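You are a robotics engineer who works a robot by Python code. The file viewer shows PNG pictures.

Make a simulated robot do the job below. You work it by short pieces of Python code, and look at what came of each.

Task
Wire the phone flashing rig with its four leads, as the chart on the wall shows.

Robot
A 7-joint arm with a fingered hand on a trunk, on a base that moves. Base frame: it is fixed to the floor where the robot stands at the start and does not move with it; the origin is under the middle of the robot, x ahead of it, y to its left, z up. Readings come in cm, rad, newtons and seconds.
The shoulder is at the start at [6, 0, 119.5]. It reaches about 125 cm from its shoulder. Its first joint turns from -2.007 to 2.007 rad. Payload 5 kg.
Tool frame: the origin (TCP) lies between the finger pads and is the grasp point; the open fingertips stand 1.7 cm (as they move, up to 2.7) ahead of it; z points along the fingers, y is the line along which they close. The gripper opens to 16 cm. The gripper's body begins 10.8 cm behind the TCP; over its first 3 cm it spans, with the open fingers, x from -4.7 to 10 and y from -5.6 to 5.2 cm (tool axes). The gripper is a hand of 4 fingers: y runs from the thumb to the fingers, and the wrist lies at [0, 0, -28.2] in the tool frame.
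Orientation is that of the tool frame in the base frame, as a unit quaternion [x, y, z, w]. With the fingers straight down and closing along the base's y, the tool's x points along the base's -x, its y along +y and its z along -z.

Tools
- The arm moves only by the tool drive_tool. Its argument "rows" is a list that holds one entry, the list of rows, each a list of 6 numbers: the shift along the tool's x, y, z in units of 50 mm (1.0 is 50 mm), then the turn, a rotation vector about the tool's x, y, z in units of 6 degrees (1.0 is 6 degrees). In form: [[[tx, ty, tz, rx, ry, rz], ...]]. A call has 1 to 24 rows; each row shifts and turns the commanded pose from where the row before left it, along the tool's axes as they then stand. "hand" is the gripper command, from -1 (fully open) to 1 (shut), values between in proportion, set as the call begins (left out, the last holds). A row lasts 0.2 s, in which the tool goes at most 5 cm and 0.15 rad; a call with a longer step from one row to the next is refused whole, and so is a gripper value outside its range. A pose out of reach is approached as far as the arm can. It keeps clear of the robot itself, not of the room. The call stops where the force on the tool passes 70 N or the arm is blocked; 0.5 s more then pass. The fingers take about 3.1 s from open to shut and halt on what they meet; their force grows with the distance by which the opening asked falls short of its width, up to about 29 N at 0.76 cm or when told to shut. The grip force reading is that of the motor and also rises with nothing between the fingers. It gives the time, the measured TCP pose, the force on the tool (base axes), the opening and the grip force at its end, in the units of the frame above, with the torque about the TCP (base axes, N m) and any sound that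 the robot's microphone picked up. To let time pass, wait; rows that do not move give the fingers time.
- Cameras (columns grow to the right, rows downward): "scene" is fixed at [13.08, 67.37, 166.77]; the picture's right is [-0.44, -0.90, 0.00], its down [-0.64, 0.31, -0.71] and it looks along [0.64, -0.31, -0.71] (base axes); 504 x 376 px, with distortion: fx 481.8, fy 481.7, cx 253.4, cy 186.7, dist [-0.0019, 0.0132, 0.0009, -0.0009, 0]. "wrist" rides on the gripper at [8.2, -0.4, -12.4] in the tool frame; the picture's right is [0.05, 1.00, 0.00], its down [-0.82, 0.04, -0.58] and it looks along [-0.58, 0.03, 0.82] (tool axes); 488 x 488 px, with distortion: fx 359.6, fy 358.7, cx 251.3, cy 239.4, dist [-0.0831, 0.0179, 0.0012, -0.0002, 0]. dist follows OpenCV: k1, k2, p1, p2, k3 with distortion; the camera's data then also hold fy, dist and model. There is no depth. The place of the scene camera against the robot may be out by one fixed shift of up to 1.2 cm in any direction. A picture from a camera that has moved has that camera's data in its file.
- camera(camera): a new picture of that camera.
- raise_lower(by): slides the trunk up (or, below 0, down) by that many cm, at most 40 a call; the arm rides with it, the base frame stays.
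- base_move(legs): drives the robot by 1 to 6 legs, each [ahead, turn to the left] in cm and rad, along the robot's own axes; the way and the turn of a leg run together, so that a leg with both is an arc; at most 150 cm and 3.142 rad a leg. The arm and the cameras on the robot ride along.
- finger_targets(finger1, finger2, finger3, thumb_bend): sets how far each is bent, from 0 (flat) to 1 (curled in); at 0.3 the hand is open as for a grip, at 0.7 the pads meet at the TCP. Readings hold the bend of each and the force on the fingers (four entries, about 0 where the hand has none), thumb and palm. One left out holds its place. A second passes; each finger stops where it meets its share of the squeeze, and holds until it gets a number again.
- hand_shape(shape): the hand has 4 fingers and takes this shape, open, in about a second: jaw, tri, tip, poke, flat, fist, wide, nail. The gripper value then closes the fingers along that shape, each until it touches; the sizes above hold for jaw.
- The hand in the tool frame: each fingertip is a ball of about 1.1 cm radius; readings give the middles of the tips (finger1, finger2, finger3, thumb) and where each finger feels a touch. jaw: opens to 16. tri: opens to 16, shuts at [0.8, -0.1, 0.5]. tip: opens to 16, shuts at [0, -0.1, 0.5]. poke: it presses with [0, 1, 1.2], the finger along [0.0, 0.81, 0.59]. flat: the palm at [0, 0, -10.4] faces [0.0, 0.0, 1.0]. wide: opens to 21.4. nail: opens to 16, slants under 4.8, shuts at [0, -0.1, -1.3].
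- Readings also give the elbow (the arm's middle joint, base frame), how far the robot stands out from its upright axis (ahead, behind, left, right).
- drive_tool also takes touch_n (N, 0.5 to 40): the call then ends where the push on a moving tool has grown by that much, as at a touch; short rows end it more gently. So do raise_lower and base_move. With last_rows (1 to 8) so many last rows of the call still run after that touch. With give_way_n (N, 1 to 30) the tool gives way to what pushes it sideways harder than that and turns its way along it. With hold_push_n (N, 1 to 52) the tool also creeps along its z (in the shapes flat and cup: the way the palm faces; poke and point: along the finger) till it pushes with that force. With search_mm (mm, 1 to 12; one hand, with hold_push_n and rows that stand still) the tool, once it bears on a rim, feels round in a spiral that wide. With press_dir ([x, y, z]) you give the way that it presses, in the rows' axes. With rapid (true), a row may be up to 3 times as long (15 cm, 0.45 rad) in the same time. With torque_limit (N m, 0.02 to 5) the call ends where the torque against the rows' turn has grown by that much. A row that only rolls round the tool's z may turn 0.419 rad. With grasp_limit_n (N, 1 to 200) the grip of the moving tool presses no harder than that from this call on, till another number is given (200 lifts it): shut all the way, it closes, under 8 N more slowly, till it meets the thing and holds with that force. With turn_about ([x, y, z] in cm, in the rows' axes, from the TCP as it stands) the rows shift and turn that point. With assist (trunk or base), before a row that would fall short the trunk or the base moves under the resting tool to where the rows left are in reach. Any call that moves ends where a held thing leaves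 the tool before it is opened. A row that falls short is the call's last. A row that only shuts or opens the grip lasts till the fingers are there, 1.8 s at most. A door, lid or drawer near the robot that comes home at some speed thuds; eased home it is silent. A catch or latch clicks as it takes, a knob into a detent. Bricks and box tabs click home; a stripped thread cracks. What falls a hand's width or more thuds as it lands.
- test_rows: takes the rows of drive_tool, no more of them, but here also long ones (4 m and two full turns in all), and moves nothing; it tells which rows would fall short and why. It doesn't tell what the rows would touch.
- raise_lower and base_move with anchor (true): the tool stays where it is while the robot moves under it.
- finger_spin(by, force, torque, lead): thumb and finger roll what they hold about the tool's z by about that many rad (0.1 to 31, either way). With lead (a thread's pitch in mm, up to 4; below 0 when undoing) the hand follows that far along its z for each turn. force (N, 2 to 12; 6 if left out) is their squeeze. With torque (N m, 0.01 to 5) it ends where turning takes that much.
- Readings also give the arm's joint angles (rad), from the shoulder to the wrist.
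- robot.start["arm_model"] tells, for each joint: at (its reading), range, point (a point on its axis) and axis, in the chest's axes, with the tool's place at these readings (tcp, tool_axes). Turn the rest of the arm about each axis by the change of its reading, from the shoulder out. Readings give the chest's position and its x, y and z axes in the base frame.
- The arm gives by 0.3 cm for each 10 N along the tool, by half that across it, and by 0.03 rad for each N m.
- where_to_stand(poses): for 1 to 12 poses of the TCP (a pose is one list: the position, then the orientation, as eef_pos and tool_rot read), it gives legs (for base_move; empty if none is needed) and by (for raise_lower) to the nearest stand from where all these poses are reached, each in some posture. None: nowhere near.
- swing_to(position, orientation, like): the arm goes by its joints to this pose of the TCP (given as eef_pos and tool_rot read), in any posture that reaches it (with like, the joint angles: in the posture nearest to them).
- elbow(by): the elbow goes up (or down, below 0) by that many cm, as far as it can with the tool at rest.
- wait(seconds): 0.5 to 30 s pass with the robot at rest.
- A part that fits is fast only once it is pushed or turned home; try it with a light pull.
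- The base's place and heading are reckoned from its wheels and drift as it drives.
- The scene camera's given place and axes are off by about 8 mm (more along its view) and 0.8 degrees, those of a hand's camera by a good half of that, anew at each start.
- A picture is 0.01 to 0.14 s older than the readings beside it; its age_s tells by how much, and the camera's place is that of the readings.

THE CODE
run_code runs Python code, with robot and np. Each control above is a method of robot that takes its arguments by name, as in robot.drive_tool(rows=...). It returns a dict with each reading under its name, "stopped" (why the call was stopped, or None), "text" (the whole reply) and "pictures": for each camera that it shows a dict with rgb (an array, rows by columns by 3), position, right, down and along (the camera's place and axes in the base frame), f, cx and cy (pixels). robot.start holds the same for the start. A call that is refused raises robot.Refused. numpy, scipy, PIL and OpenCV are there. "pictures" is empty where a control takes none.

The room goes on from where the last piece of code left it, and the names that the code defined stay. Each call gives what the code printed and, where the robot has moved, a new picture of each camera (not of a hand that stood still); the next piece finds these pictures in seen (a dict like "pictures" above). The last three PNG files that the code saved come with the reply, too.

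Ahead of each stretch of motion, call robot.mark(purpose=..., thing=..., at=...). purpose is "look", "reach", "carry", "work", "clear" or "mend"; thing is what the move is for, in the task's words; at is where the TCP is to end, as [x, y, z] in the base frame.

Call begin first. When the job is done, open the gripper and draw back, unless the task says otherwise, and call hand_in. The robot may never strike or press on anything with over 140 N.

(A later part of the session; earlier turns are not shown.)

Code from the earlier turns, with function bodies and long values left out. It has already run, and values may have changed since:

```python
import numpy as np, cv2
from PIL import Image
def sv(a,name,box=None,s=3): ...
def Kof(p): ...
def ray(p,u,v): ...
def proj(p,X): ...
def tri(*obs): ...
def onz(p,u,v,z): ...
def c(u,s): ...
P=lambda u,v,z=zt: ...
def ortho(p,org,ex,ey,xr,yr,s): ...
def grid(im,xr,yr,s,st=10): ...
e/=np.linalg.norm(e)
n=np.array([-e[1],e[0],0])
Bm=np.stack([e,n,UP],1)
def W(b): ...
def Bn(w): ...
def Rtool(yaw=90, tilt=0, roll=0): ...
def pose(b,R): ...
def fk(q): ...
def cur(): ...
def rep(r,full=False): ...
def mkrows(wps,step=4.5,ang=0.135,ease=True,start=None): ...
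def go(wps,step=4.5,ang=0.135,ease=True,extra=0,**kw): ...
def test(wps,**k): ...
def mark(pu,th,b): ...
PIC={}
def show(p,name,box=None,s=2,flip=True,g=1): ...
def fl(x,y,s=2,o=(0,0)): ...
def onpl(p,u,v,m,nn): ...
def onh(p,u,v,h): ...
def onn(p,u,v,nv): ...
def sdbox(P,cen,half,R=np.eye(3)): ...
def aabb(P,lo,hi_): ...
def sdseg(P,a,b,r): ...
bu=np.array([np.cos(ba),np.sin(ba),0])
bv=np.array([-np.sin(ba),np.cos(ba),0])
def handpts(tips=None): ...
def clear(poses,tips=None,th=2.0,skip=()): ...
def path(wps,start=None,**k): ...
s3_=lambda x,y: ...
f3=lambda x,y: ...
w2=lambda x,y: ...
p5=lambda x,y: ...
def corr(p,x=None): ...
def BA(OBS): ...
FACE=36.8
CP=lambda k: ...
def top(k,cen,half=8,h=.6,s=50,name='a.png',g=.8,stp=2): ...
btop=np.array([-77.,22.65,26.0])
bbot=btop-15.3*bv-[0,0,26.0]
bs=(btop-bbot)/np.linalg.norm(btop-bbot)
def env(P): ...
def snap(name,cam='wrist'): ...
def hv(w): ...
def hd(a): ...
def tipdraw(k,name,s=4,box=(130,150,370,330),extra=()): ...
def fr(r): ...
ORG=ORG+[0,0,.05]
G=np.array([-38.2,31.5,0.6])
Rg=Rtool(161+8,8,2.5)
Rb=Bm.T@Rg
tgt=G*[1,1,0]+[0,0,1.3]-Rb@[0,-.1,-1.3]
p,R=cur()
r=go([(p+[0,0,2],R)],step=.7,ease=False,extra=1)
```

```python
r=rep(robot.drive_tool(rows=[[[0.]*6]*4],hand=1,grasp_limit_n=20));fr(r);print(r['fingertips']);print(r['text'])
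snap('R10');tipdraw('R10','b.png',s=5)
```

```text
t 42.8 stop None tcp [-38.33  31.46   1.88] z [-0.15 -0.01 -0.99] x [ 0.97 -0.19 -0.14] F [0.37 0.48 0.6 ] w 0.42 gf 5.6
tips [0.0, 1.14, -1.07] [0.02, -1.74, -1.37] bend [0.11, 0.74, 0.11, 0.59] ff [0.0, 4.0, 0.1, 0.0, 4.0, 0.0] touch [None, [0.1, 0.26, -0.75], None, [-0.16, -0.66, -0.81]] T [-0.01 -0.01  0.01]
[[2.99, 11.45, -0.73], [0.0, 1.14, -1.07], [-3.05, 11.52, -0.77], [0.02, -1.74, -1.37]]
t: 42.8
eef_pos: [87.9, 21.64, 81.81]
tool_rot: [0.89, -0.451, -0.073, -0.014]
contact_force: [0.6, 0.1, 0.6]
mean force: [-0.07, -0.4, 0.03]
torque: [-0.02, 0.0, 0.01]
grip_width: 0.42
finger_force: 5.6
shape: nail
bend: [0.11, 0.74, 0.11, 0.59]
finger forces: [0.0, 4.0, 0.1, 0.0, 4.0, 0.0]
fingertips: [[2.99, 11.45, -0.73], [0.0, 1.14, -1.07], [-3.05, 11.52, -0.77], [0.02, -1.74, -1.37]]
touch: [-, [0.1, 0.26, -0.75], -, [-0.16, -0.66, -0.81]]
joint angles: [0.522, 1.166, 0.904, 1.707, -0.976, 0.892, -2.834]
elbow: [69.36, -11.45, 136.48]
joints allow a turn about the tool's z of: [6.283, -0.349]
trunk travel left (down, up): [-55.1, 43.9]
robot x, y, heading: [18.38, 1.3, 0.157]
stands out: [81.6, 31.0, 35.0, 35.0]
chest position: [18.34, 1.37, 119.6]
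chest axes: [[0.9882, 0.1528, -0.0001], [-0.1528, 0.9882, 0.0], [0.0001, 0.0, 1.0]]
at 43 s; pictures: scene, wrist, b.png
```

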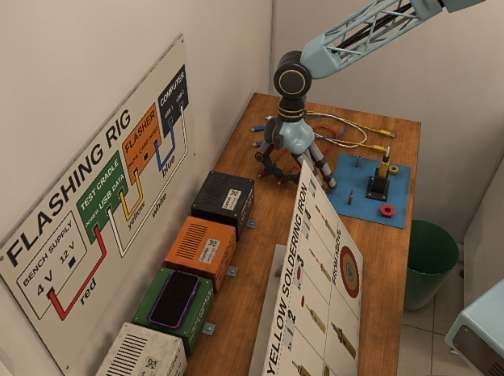

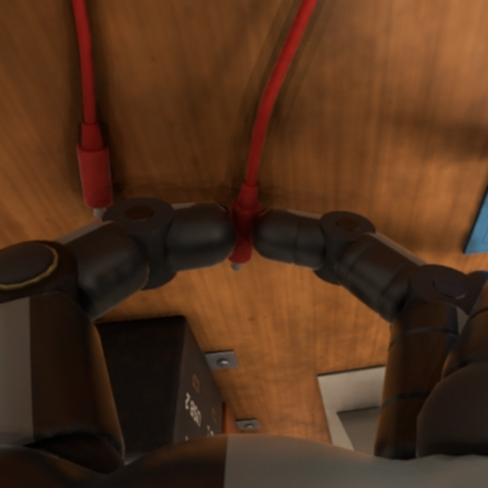

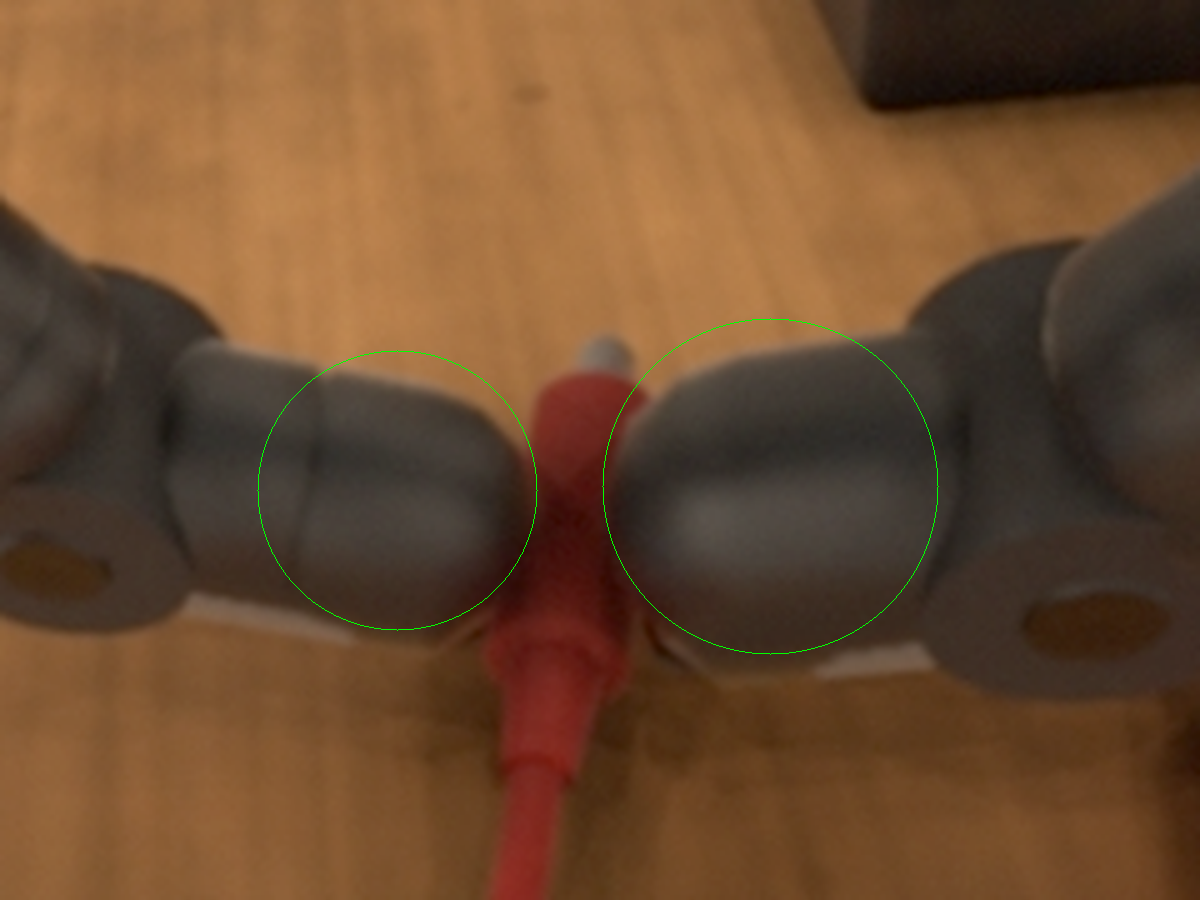

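```python
def mov(wp,show_=True,th=1.5,force=False,**k):
    kk={x:k[x] for x in('step','ang','ease') if x in k}
    cl=clear(path(wp,**kk),th=th);print('clear',cl)
    if not force and any(v[0]<.3 and kx!='table' for kx,v in cl.items()): print('NOT MOVED');return None
    return go(wp,**k)
mark('carry','red lead',(-98,32,3))
r=mov([((-43,33.5,9),Rtool(135,2,0)),((-52,36,12.5),Rtool(103,0,0)),((-66,36.3,13),Rtool(98,0,0))],step=2,ang=.1);fr(r)
snap('s','scene');sv(PIC['s']['rgb'],'a.png',(200,60,440,260),5)
```

```text
clear {'board': (1.06, 'cam', 45)}
t 47.3 stop None tcp [-66.19  36.29  13.17] z [ 0.01  0.   -1.  ] x [ 0.14 -0.99  0.  ] F [ 1.11 -0.47 -0.3 ] w 0.13 gf 8.6
tips [-0.01, 1.03, -1.09] [0.0, -1.76, -1.28] bend [0.27, 0.74, 0.27, 0.59] ff [0.0, 8.9, 0.0, 0.1, 9.3, 0.0] touch [None, [-0.02, 0.26, -0.38], None, [0.04, -0.76, -0.34]] T [-0.02  0.02  0.01]
at 48 s; pictures: scene, wrist, a.png
```

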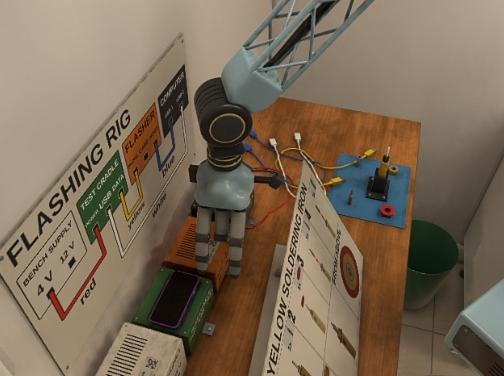

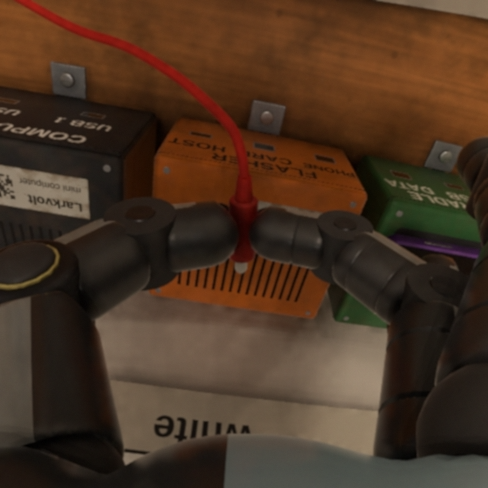

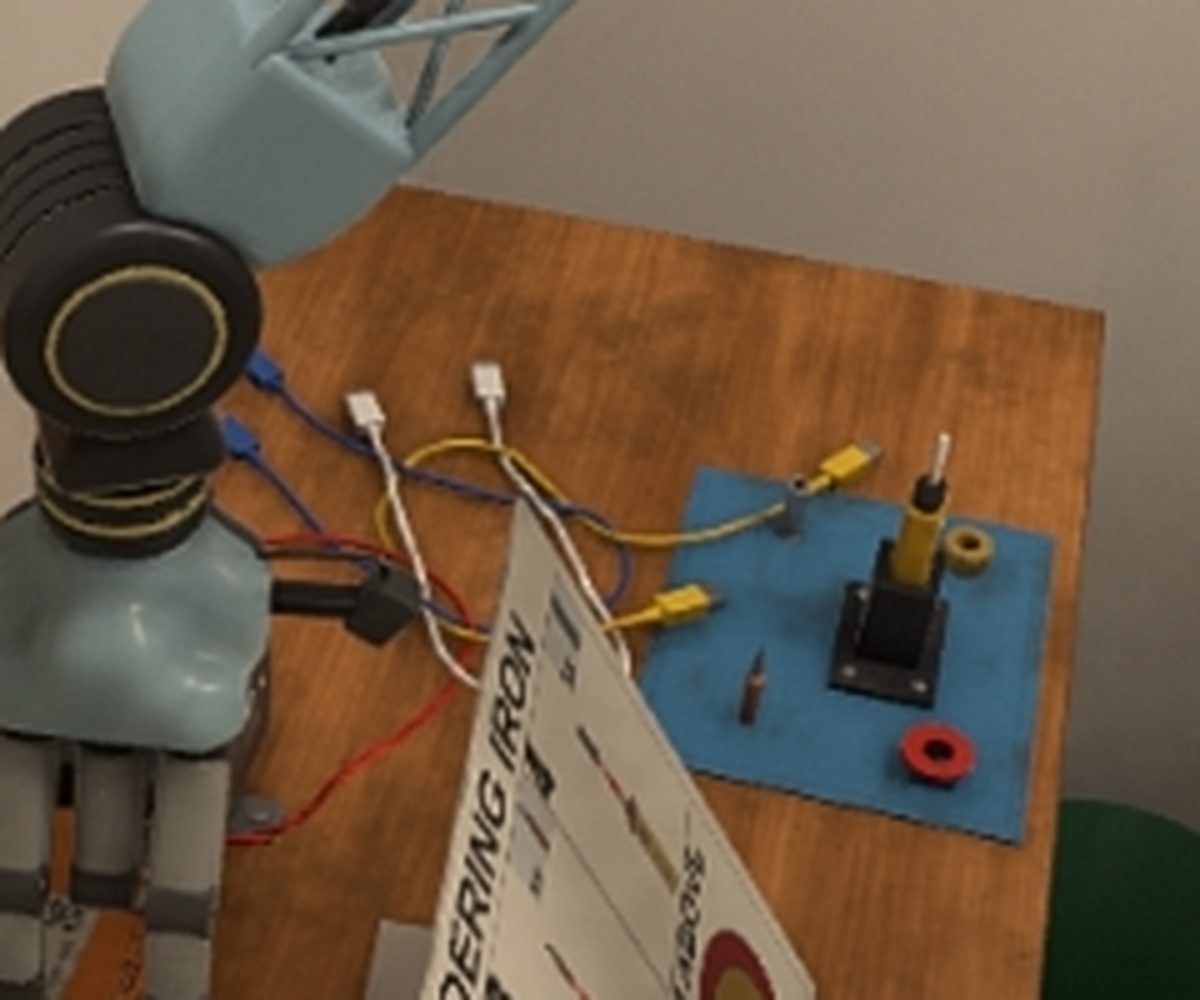

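```python
def top2(k,xr,yr,h=.4,s=30,name='a.png',g=.8,stp=5):
    im=ortho(CP(k),W((0,0,h)),e,n,xr,yr,s);im=(255*(im/255.)**g).astype(np.uint8)
    Image.fromarray(grid(im,xr,yr,s,stp)).save(name)
def avg(name,cam,N=6):
    ps=[robot.camera(camera=cam)['pictures'][cam] for _ in range(N)]
    p=dict(ps[-1]);p['rgb']=np.mean([q['rgb'] for q in ps],0).round().astype(np.uint8);p['tcp']=cur();PIC[name]=p;return p
avg('s4','scene');top2('s4',(-55,-10),(0,50),s=26)
a=np.hstack([PIC['s0']['rgb'][135:235,325:415],PIC['s4']['rgb'][135:235,325:415]]);sv(a,'b.png',s=8)
```

```text
at 48 s; pictures: a.png, b.png
```

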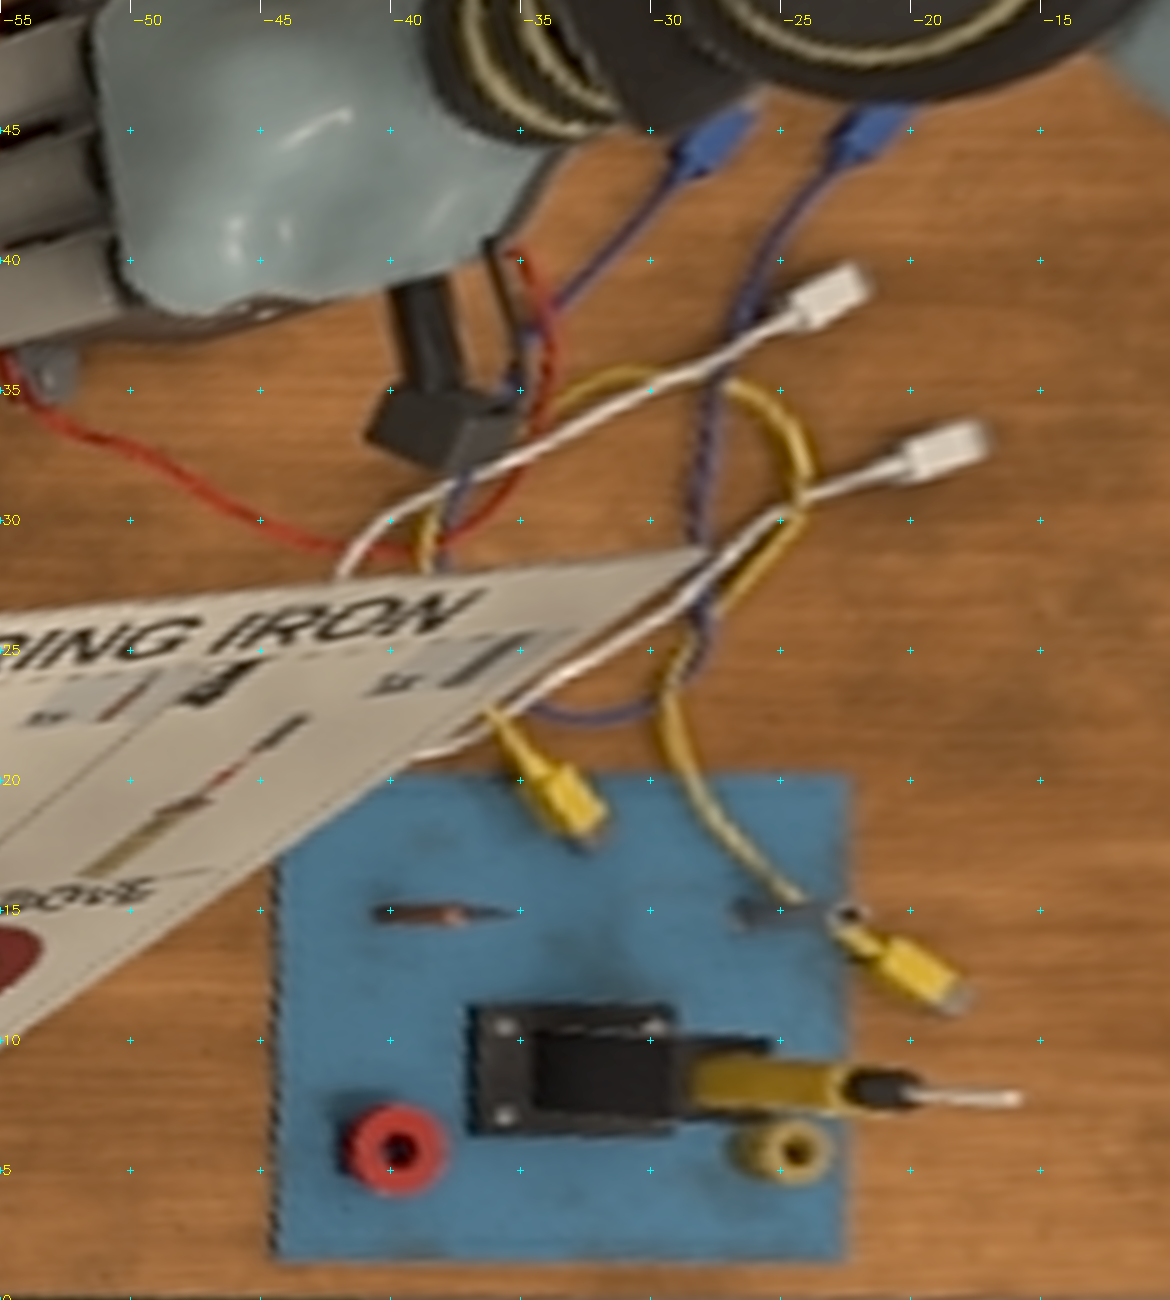

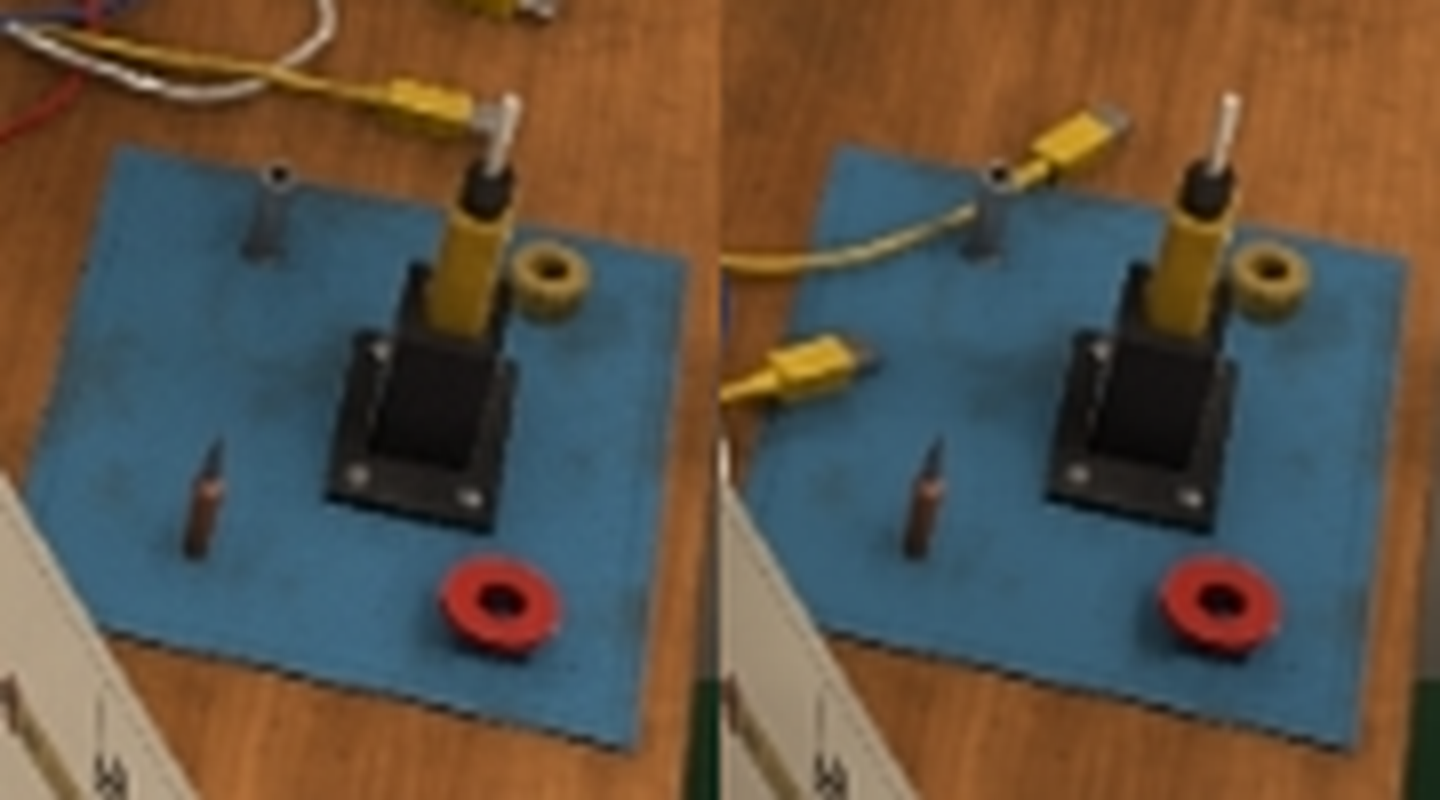

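```python
def env(P):
    d={}
    d['board']=sdbox(P,(btop+bbot)/2,np.array([21.7,np.linalg.norm(btop-bbot)/2,.3]),np.stack([bu,bs,np.cross(bu,bs)],1))
    rs=[]
    for k in(-12.3,12.3):
        a=btop+bu*k+bv*2.8-[0,0,26];b=btop+bu*k-bv*2.6-[0,0,4.4];u=(b-a)/np.linalg.norm(b-a);w=np.cross(u,bu);w*=-np.sign(w[1])
        rs.append(sdbox(P,(a+b)/2+w*6,np.array([.3,np.linalg.norm(b-a)/2,6]),np.stack([bu,u,w],1)))
    d['strut']=np.minimum(*rs)
    d['supply']=aabb(P,(-101.6,FACE,0),(-88.5,48,10));d['cradle']=np.minimum(aabb(P,(-87.5,FACE,0),(-74.5,48,7.6)),aabb(P,(-87,39.5,0),(-75,46.5,9.2)))
    d['flasher']=aabb(P,(-73.5,FACE,0),(-60.5,48,7.3));d['computer']=aabb(P,(-59.5,FACE,0),(-46.5,48,8.4))
    d['table']=P[:,2];d['wall']=50.6-P[:,1]
    d['iron']=np.minimum.reduce([sdseg(P,(-33.3,8.7,0),(-33.3,8.7,14),3),sdseg(P,(-26,14.7,0),(-26,14.7,3.6),.8),sdseg(P,(-40,14.7,0),(-40,14.7,5),.8),sdseg(P,(-25.5,5.7,0),(-25.5,5.7,.5),1.4)])
    return d
r6=CP('R1');print('rib',onh(r6,*f3(452,275),.3),onpl(r6,*f3(372,102),np.array([-65.3,26,0]),bu),'foot',onh(r6,*f3(517,390),.3))
wp=[((-63,33.6,12),Rtool(100,-11,4)),((-61.5,32.3,7),Rtool(100,-9,6)),((-61,32,2.4),Rtool(100,-2,8))]
print(clear(path(wp,step=2.5)))
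```

```text
rib [-65.39  26.7    0.3 ] [-65.21  25.09   5.88] foot [-56.98  28.58   0.3 ]
{'board': (0.6, 'cam', 10), 'flasher': (1.69, 'f3', 19)}
at 48 s; pictures: none, as the robot has not moved
```

```python
wp=[((-63,34.2,12),Rtool(100,-12,4)),((-61.5,32.6,7),Rtool(100,-10,5)),((-61,32,2.4),Rtool(100,-3,4))]
mark('mend','red lead',(-61,32,0.3))
r=mov(wp,step=2.5);fr(r);print(r['fingertips'])
snap('R11');tipdraw('R11','a.png',s=5)
r=rep(robot.finger_targets(finger1=0,finger3=0));fr(r);print(r['fingertips'])
snap('R12');show(PIC['R12'],'b.png',s=3,g=.7)
```

```text
clear {'board': (1.23, 'cam', 11), 'table': (1.4, 'f3', 21)}
t 49.9 stop None tcp [-60.96  32.1    2.01] z [-0.06 -0.07 -1.  ] x [ 0.18 -0.98  0.06] F [-0.01 -0.14  0.7 ] w 0.1 gf 9.2
tips [-0.01, 1.03, -1.09] [-0.05, -1.58, -1.39] bend [0.27, 0.74, 0.27, 0.59] ff [0.0, 14.8, 0.1, 0.0, 14.7, 0.0] touch [None, [-0.01, 0.35, -0.13], None, [-0.02, -0.75, -0.26]] T [ 0.03 -0.02 -0.03]
[[3.02, 9.36, 0.49], [-0.01, 1.03, -1.09], [-2.97, 9.46, 0.51], [-0.05, -1.58, -1.39]]
t 50.8 stop None tcp [-60.97  32.11   2.03] z [-0.06 -0.07 -1.  ] x [ 0.18 -0.98  0.05] F [-0.33 -1.26 -0.8 ] w 12.45 gf 9.0
tips [-0.01, 1.03, -1.09] [0.05, -1.8, -1.29] bend [0.06, 0.74, 0.07, 0.59] ff [0.0, 9.2, 0.1, 0.1, 9.4, 0.0] touch [None, [0.02, 0.3, -0.26], None, [0.06, -0.81, -0.29]] T [-0.01 -0.01 -0.02]
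[[3.0, 11.99, -1.12], [-0.01, 1.03, -1.09], [-3.01, 11.88, -1.09], [0.05, -1.8, -1.29]]
at 51 s; pictures: scene, wrist, a.png, b.png
```

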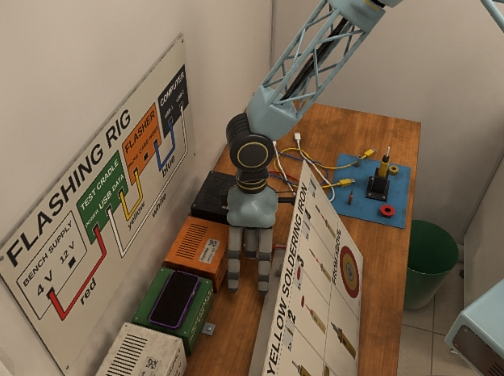

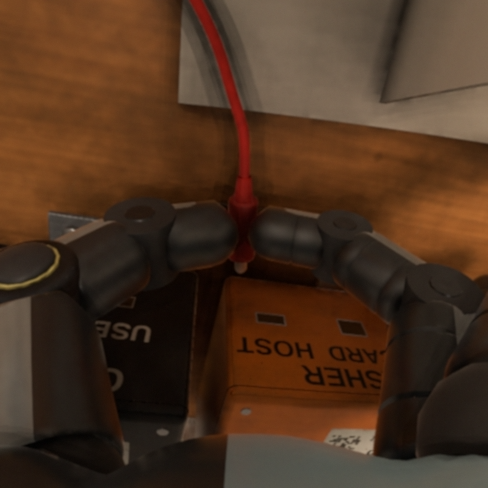

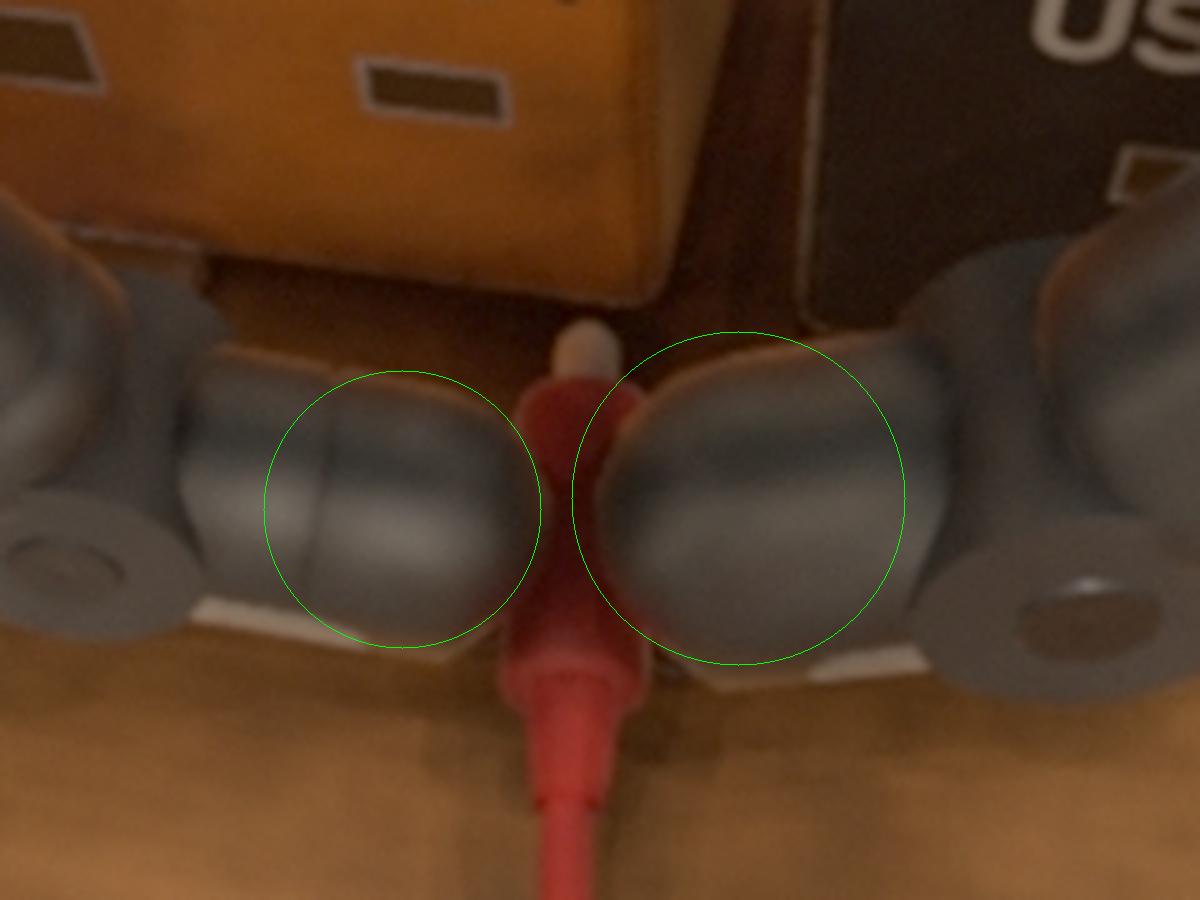

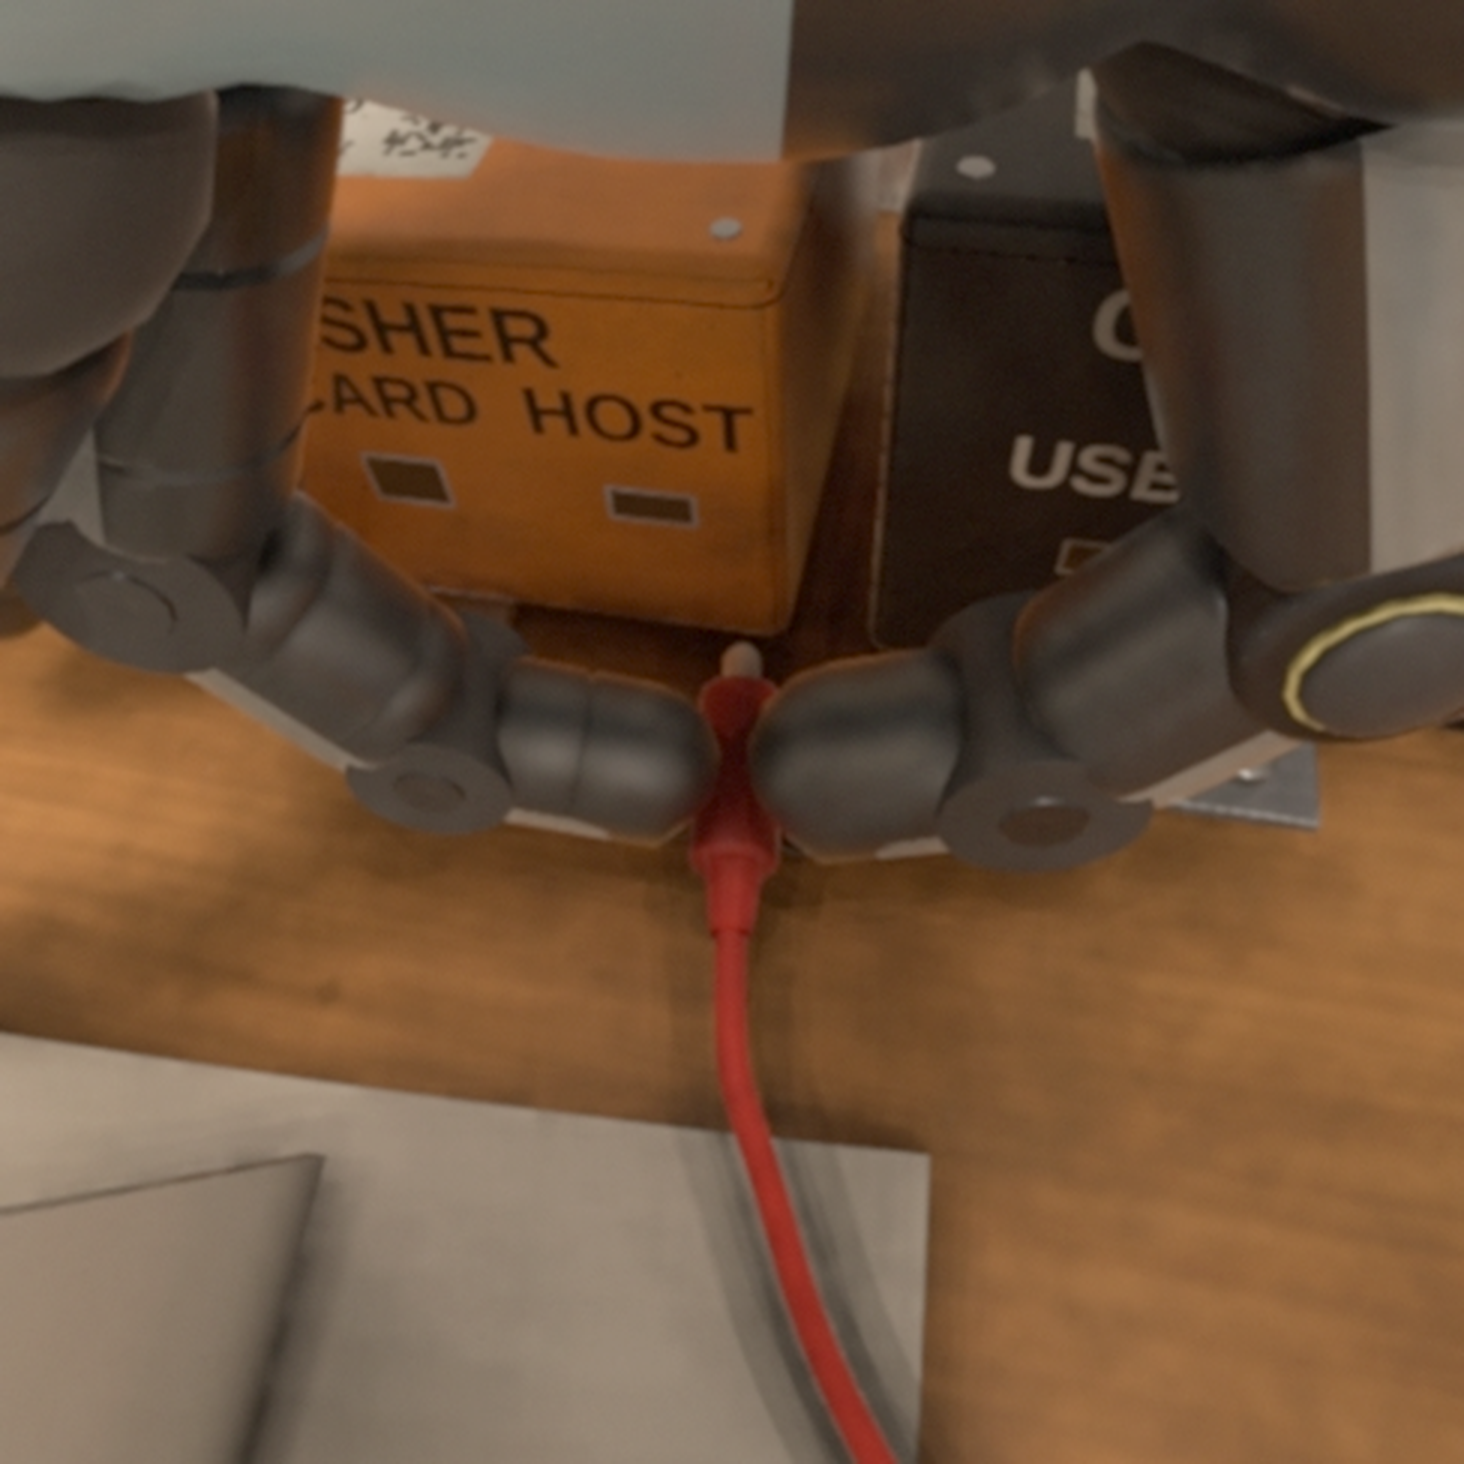

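```python
p,R=cur()
r=go([((p[0],p[1],0.35),Rtool(100,-1,3))],step=.8,ease=False);fr(r)
mark('clear','red lead',(-45,33,16))
r=rep(robot.drive_tool(rows=[[[0.]*6]],hand=hv(2.4)));fr(r)
wp=[((-60,32.6,4),Rtool(100,-6,3)),((-52,33,8),Rtool(97,-8,0)),((-42,31,15),Rtool(80,-4,0)),((-34,31,18),Rtool(45,0,0))]
print(clear(path(wp,step=3.5)))
```

```text
t 51.8 stop None tcp [-61.1   32.09   0.54] z [-0.04 -0.03 -1.  ] x [ 0.17 -0.98  0.02] F [ 0.84 -0.32  0.3 ] w 12.78 gf 9.4
tips [-0.01, 1.03, -1.09] [0.05, -1.8, -1.29] bend [0.03, 0.74, 0.05, 0.59] ff [0.1, 9.3, 0.0, 0.1, 9.4, 0.1] touch [None, [-0.16, 0.26, -0.32], None, [-0.07, -0.81, -0.26]] T [ 0.01 -0.04 -0.02]
t 53.3 stop None tcp [-61.13  32.1    0.53] z [-0.04 -0.03 -1.  ] x [ 0.17 -0.98  0.02] F [ 0.12 -0.57  0.2 ] w 2.35 gf 0.1
tips [0.03, 2.37, -1.13] [0.04, -2.51, -1.36] bend [0.02, 0.69, 0.02, 0.54] ff [0.0, 0.0, 0.0, 0.0, 0.1, 0.0] touch None T [-0.02  0.02  0.  ]
{'flasher': (1.5, 'f3', 10), 'computer': (1.11, 'body', 0), 'table': (0.67, 'th', 0), 'board': (1.48, 'cam', 8)}
at 53 s; pictures: scene, wrist
```

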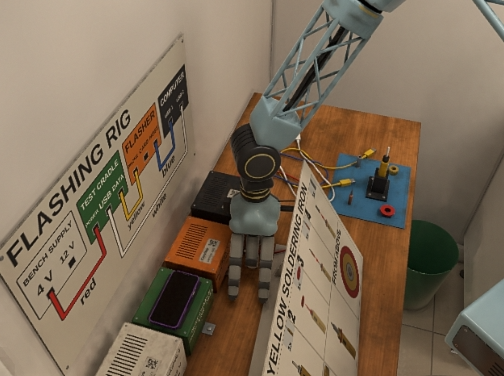

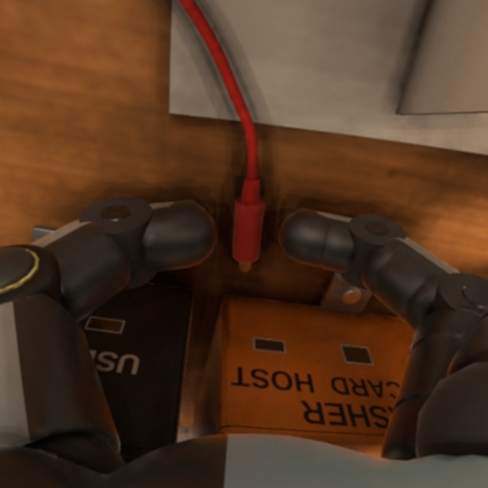

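```python
wp=[((-60,32.6,4),Rtool(100,-6,3)),((-52,33,8),Rtool(97,-8,0)),((-42,31,15),Rtool(80,-4,0)),((-35,30,19),Rtool(40,0,0))]
mark('reach','white lead',(-24,38,0))
r=mov(wp,step=3.5)
avg('P1','wrist',4);show(PIC['P1'],'a.png',s=3,g=.8);top2('P1',(-52,-12),(10,50),s=34,name='b.png')
```

```text
clear {'computer': (1.11, 'body', 0), 'table': (0.67, 'th', 0), 'board': (1.49, 'cam', 9)}
t 56.7 stop None tcp [-34.97  29.85  18.93] z [-0.01  0.   -1.  ] x [-0.77 -0.64  0.  ] F [-0.44 -0.41 -0.1 ] w 2.37 gf 0.1
at 57 s; pictures: scene, wrist, a.png, b.png
```

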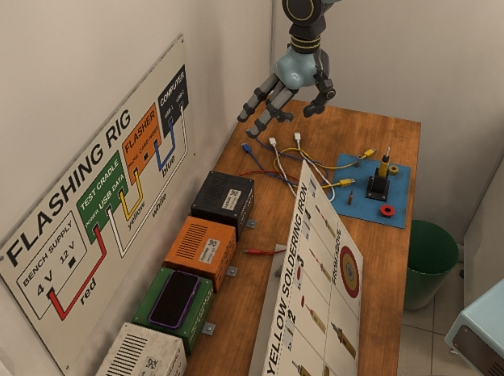

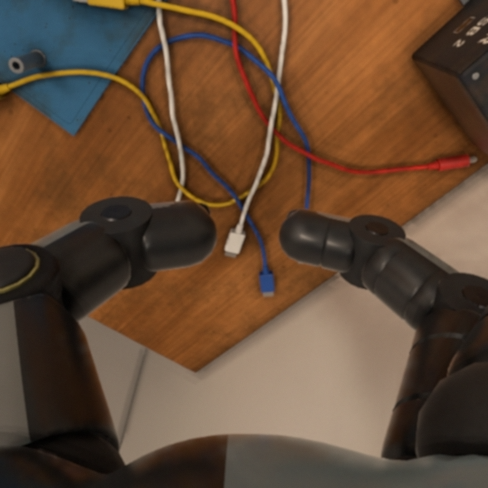

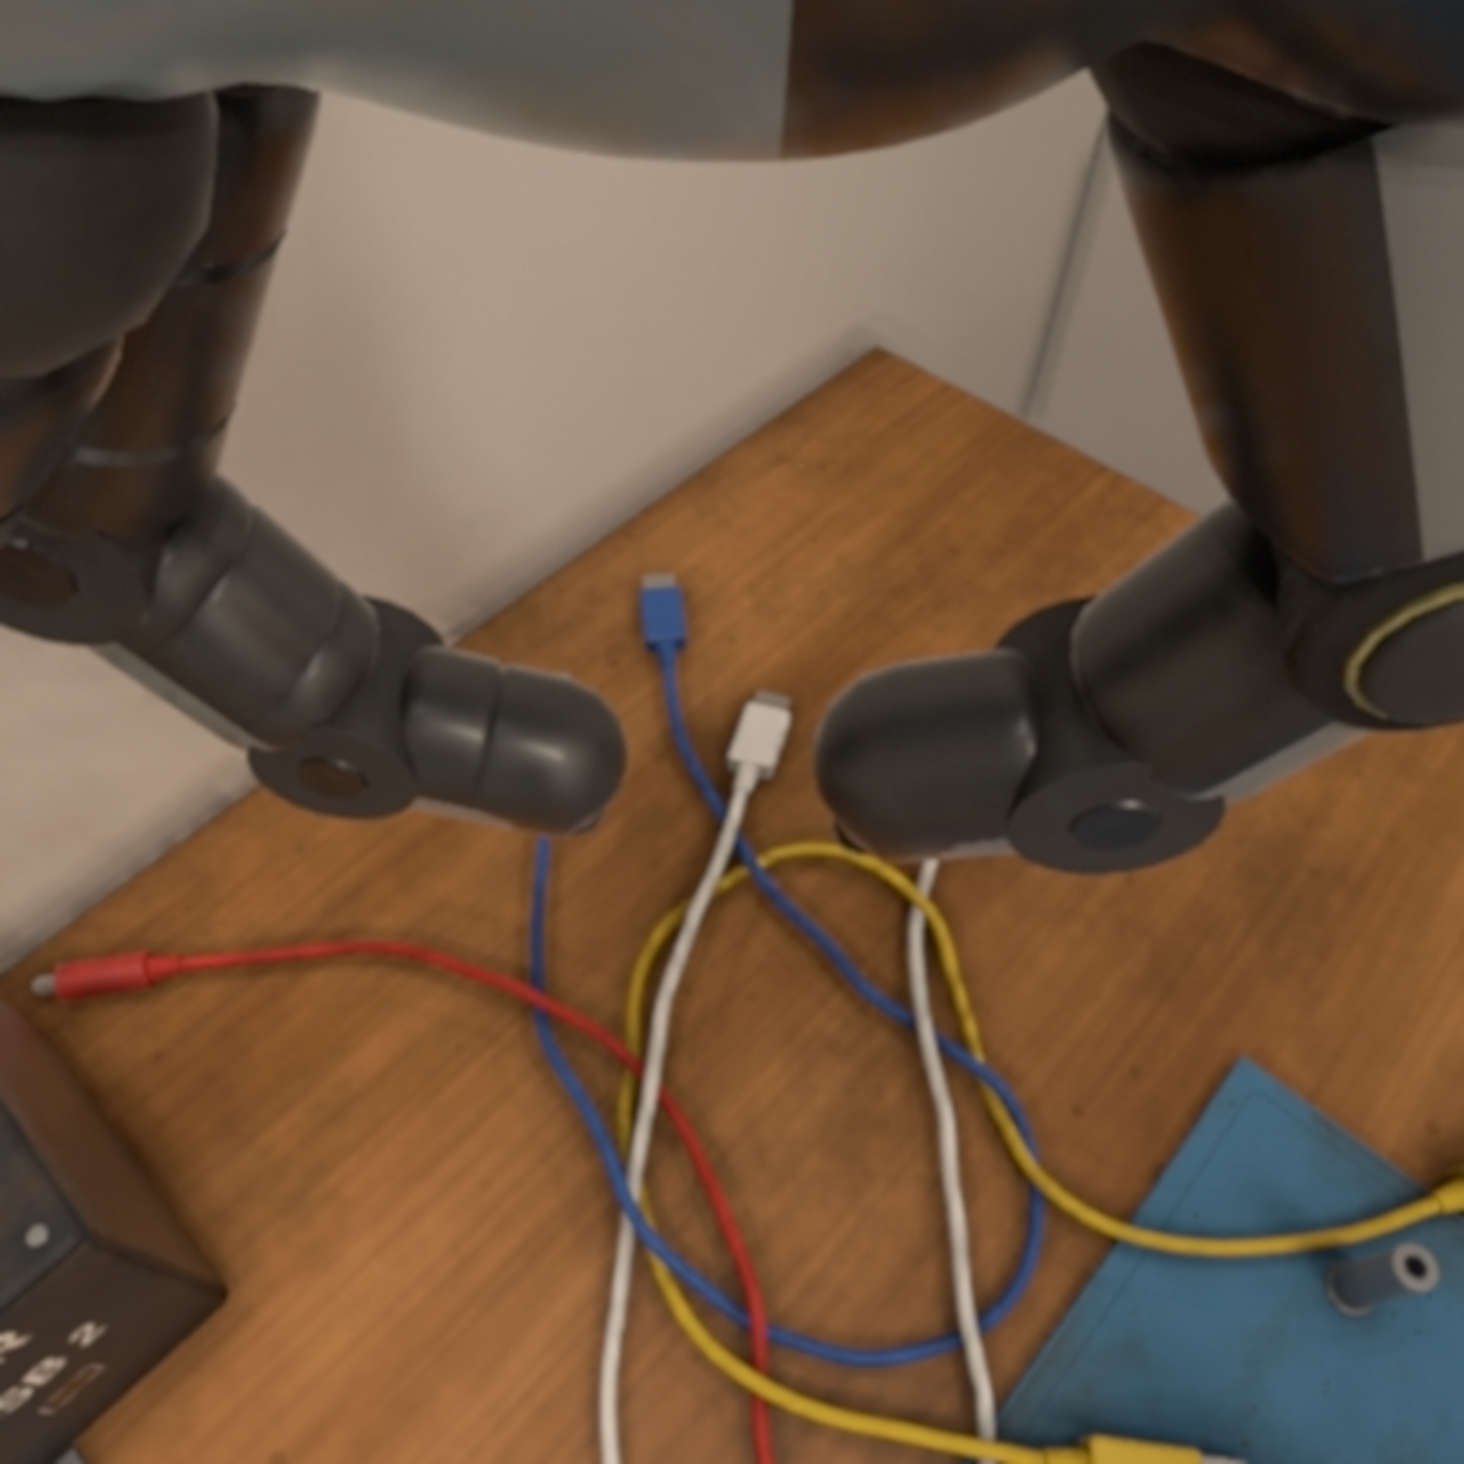

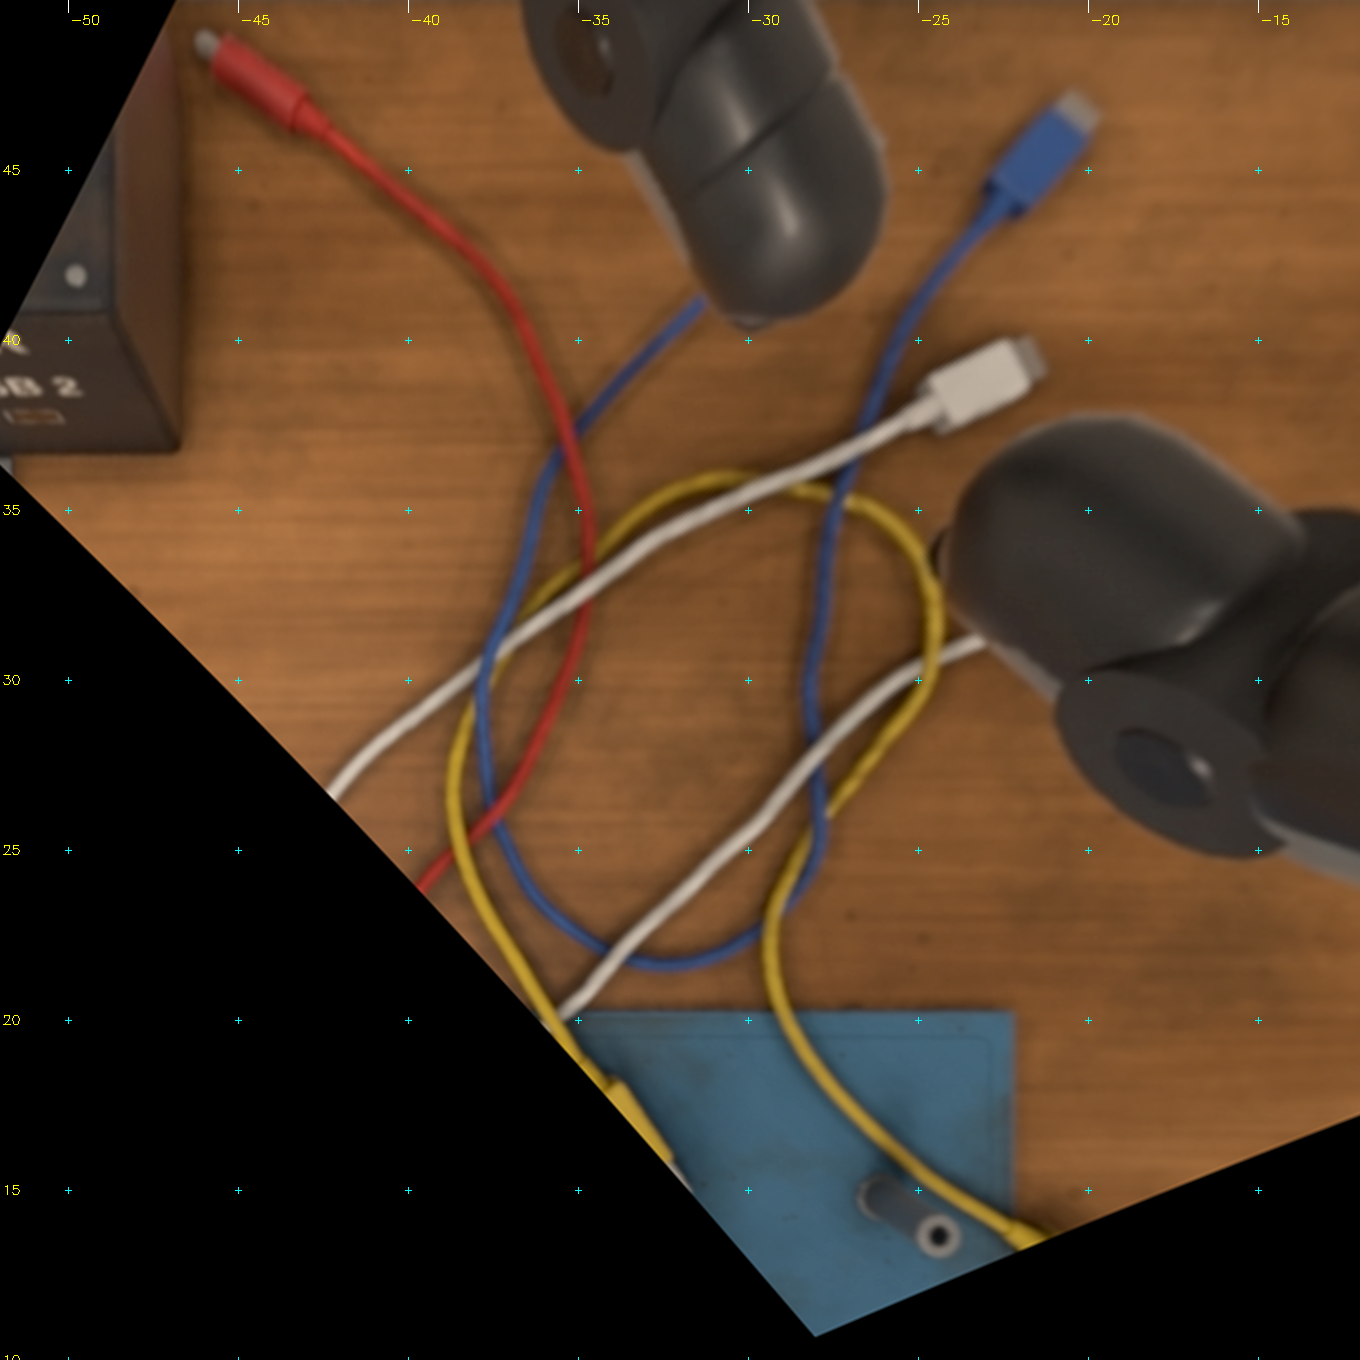

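```python
avg('s5','scene')
a=np.hstack([PIC['s0']['rgb'][135:235,315:405],PIC['s5']['rgb'][135:235,315:405]]);sv(a,'b.png',s=8)
show(PIC['P1'],'a.png',(200,180,290,280),10,g=.9)
top('P1',(-23.5,40),half=7,h=1.0,s=70,name='c.png')
```

```text
at 57 s; pictures: b.png, a.png, c.png
```

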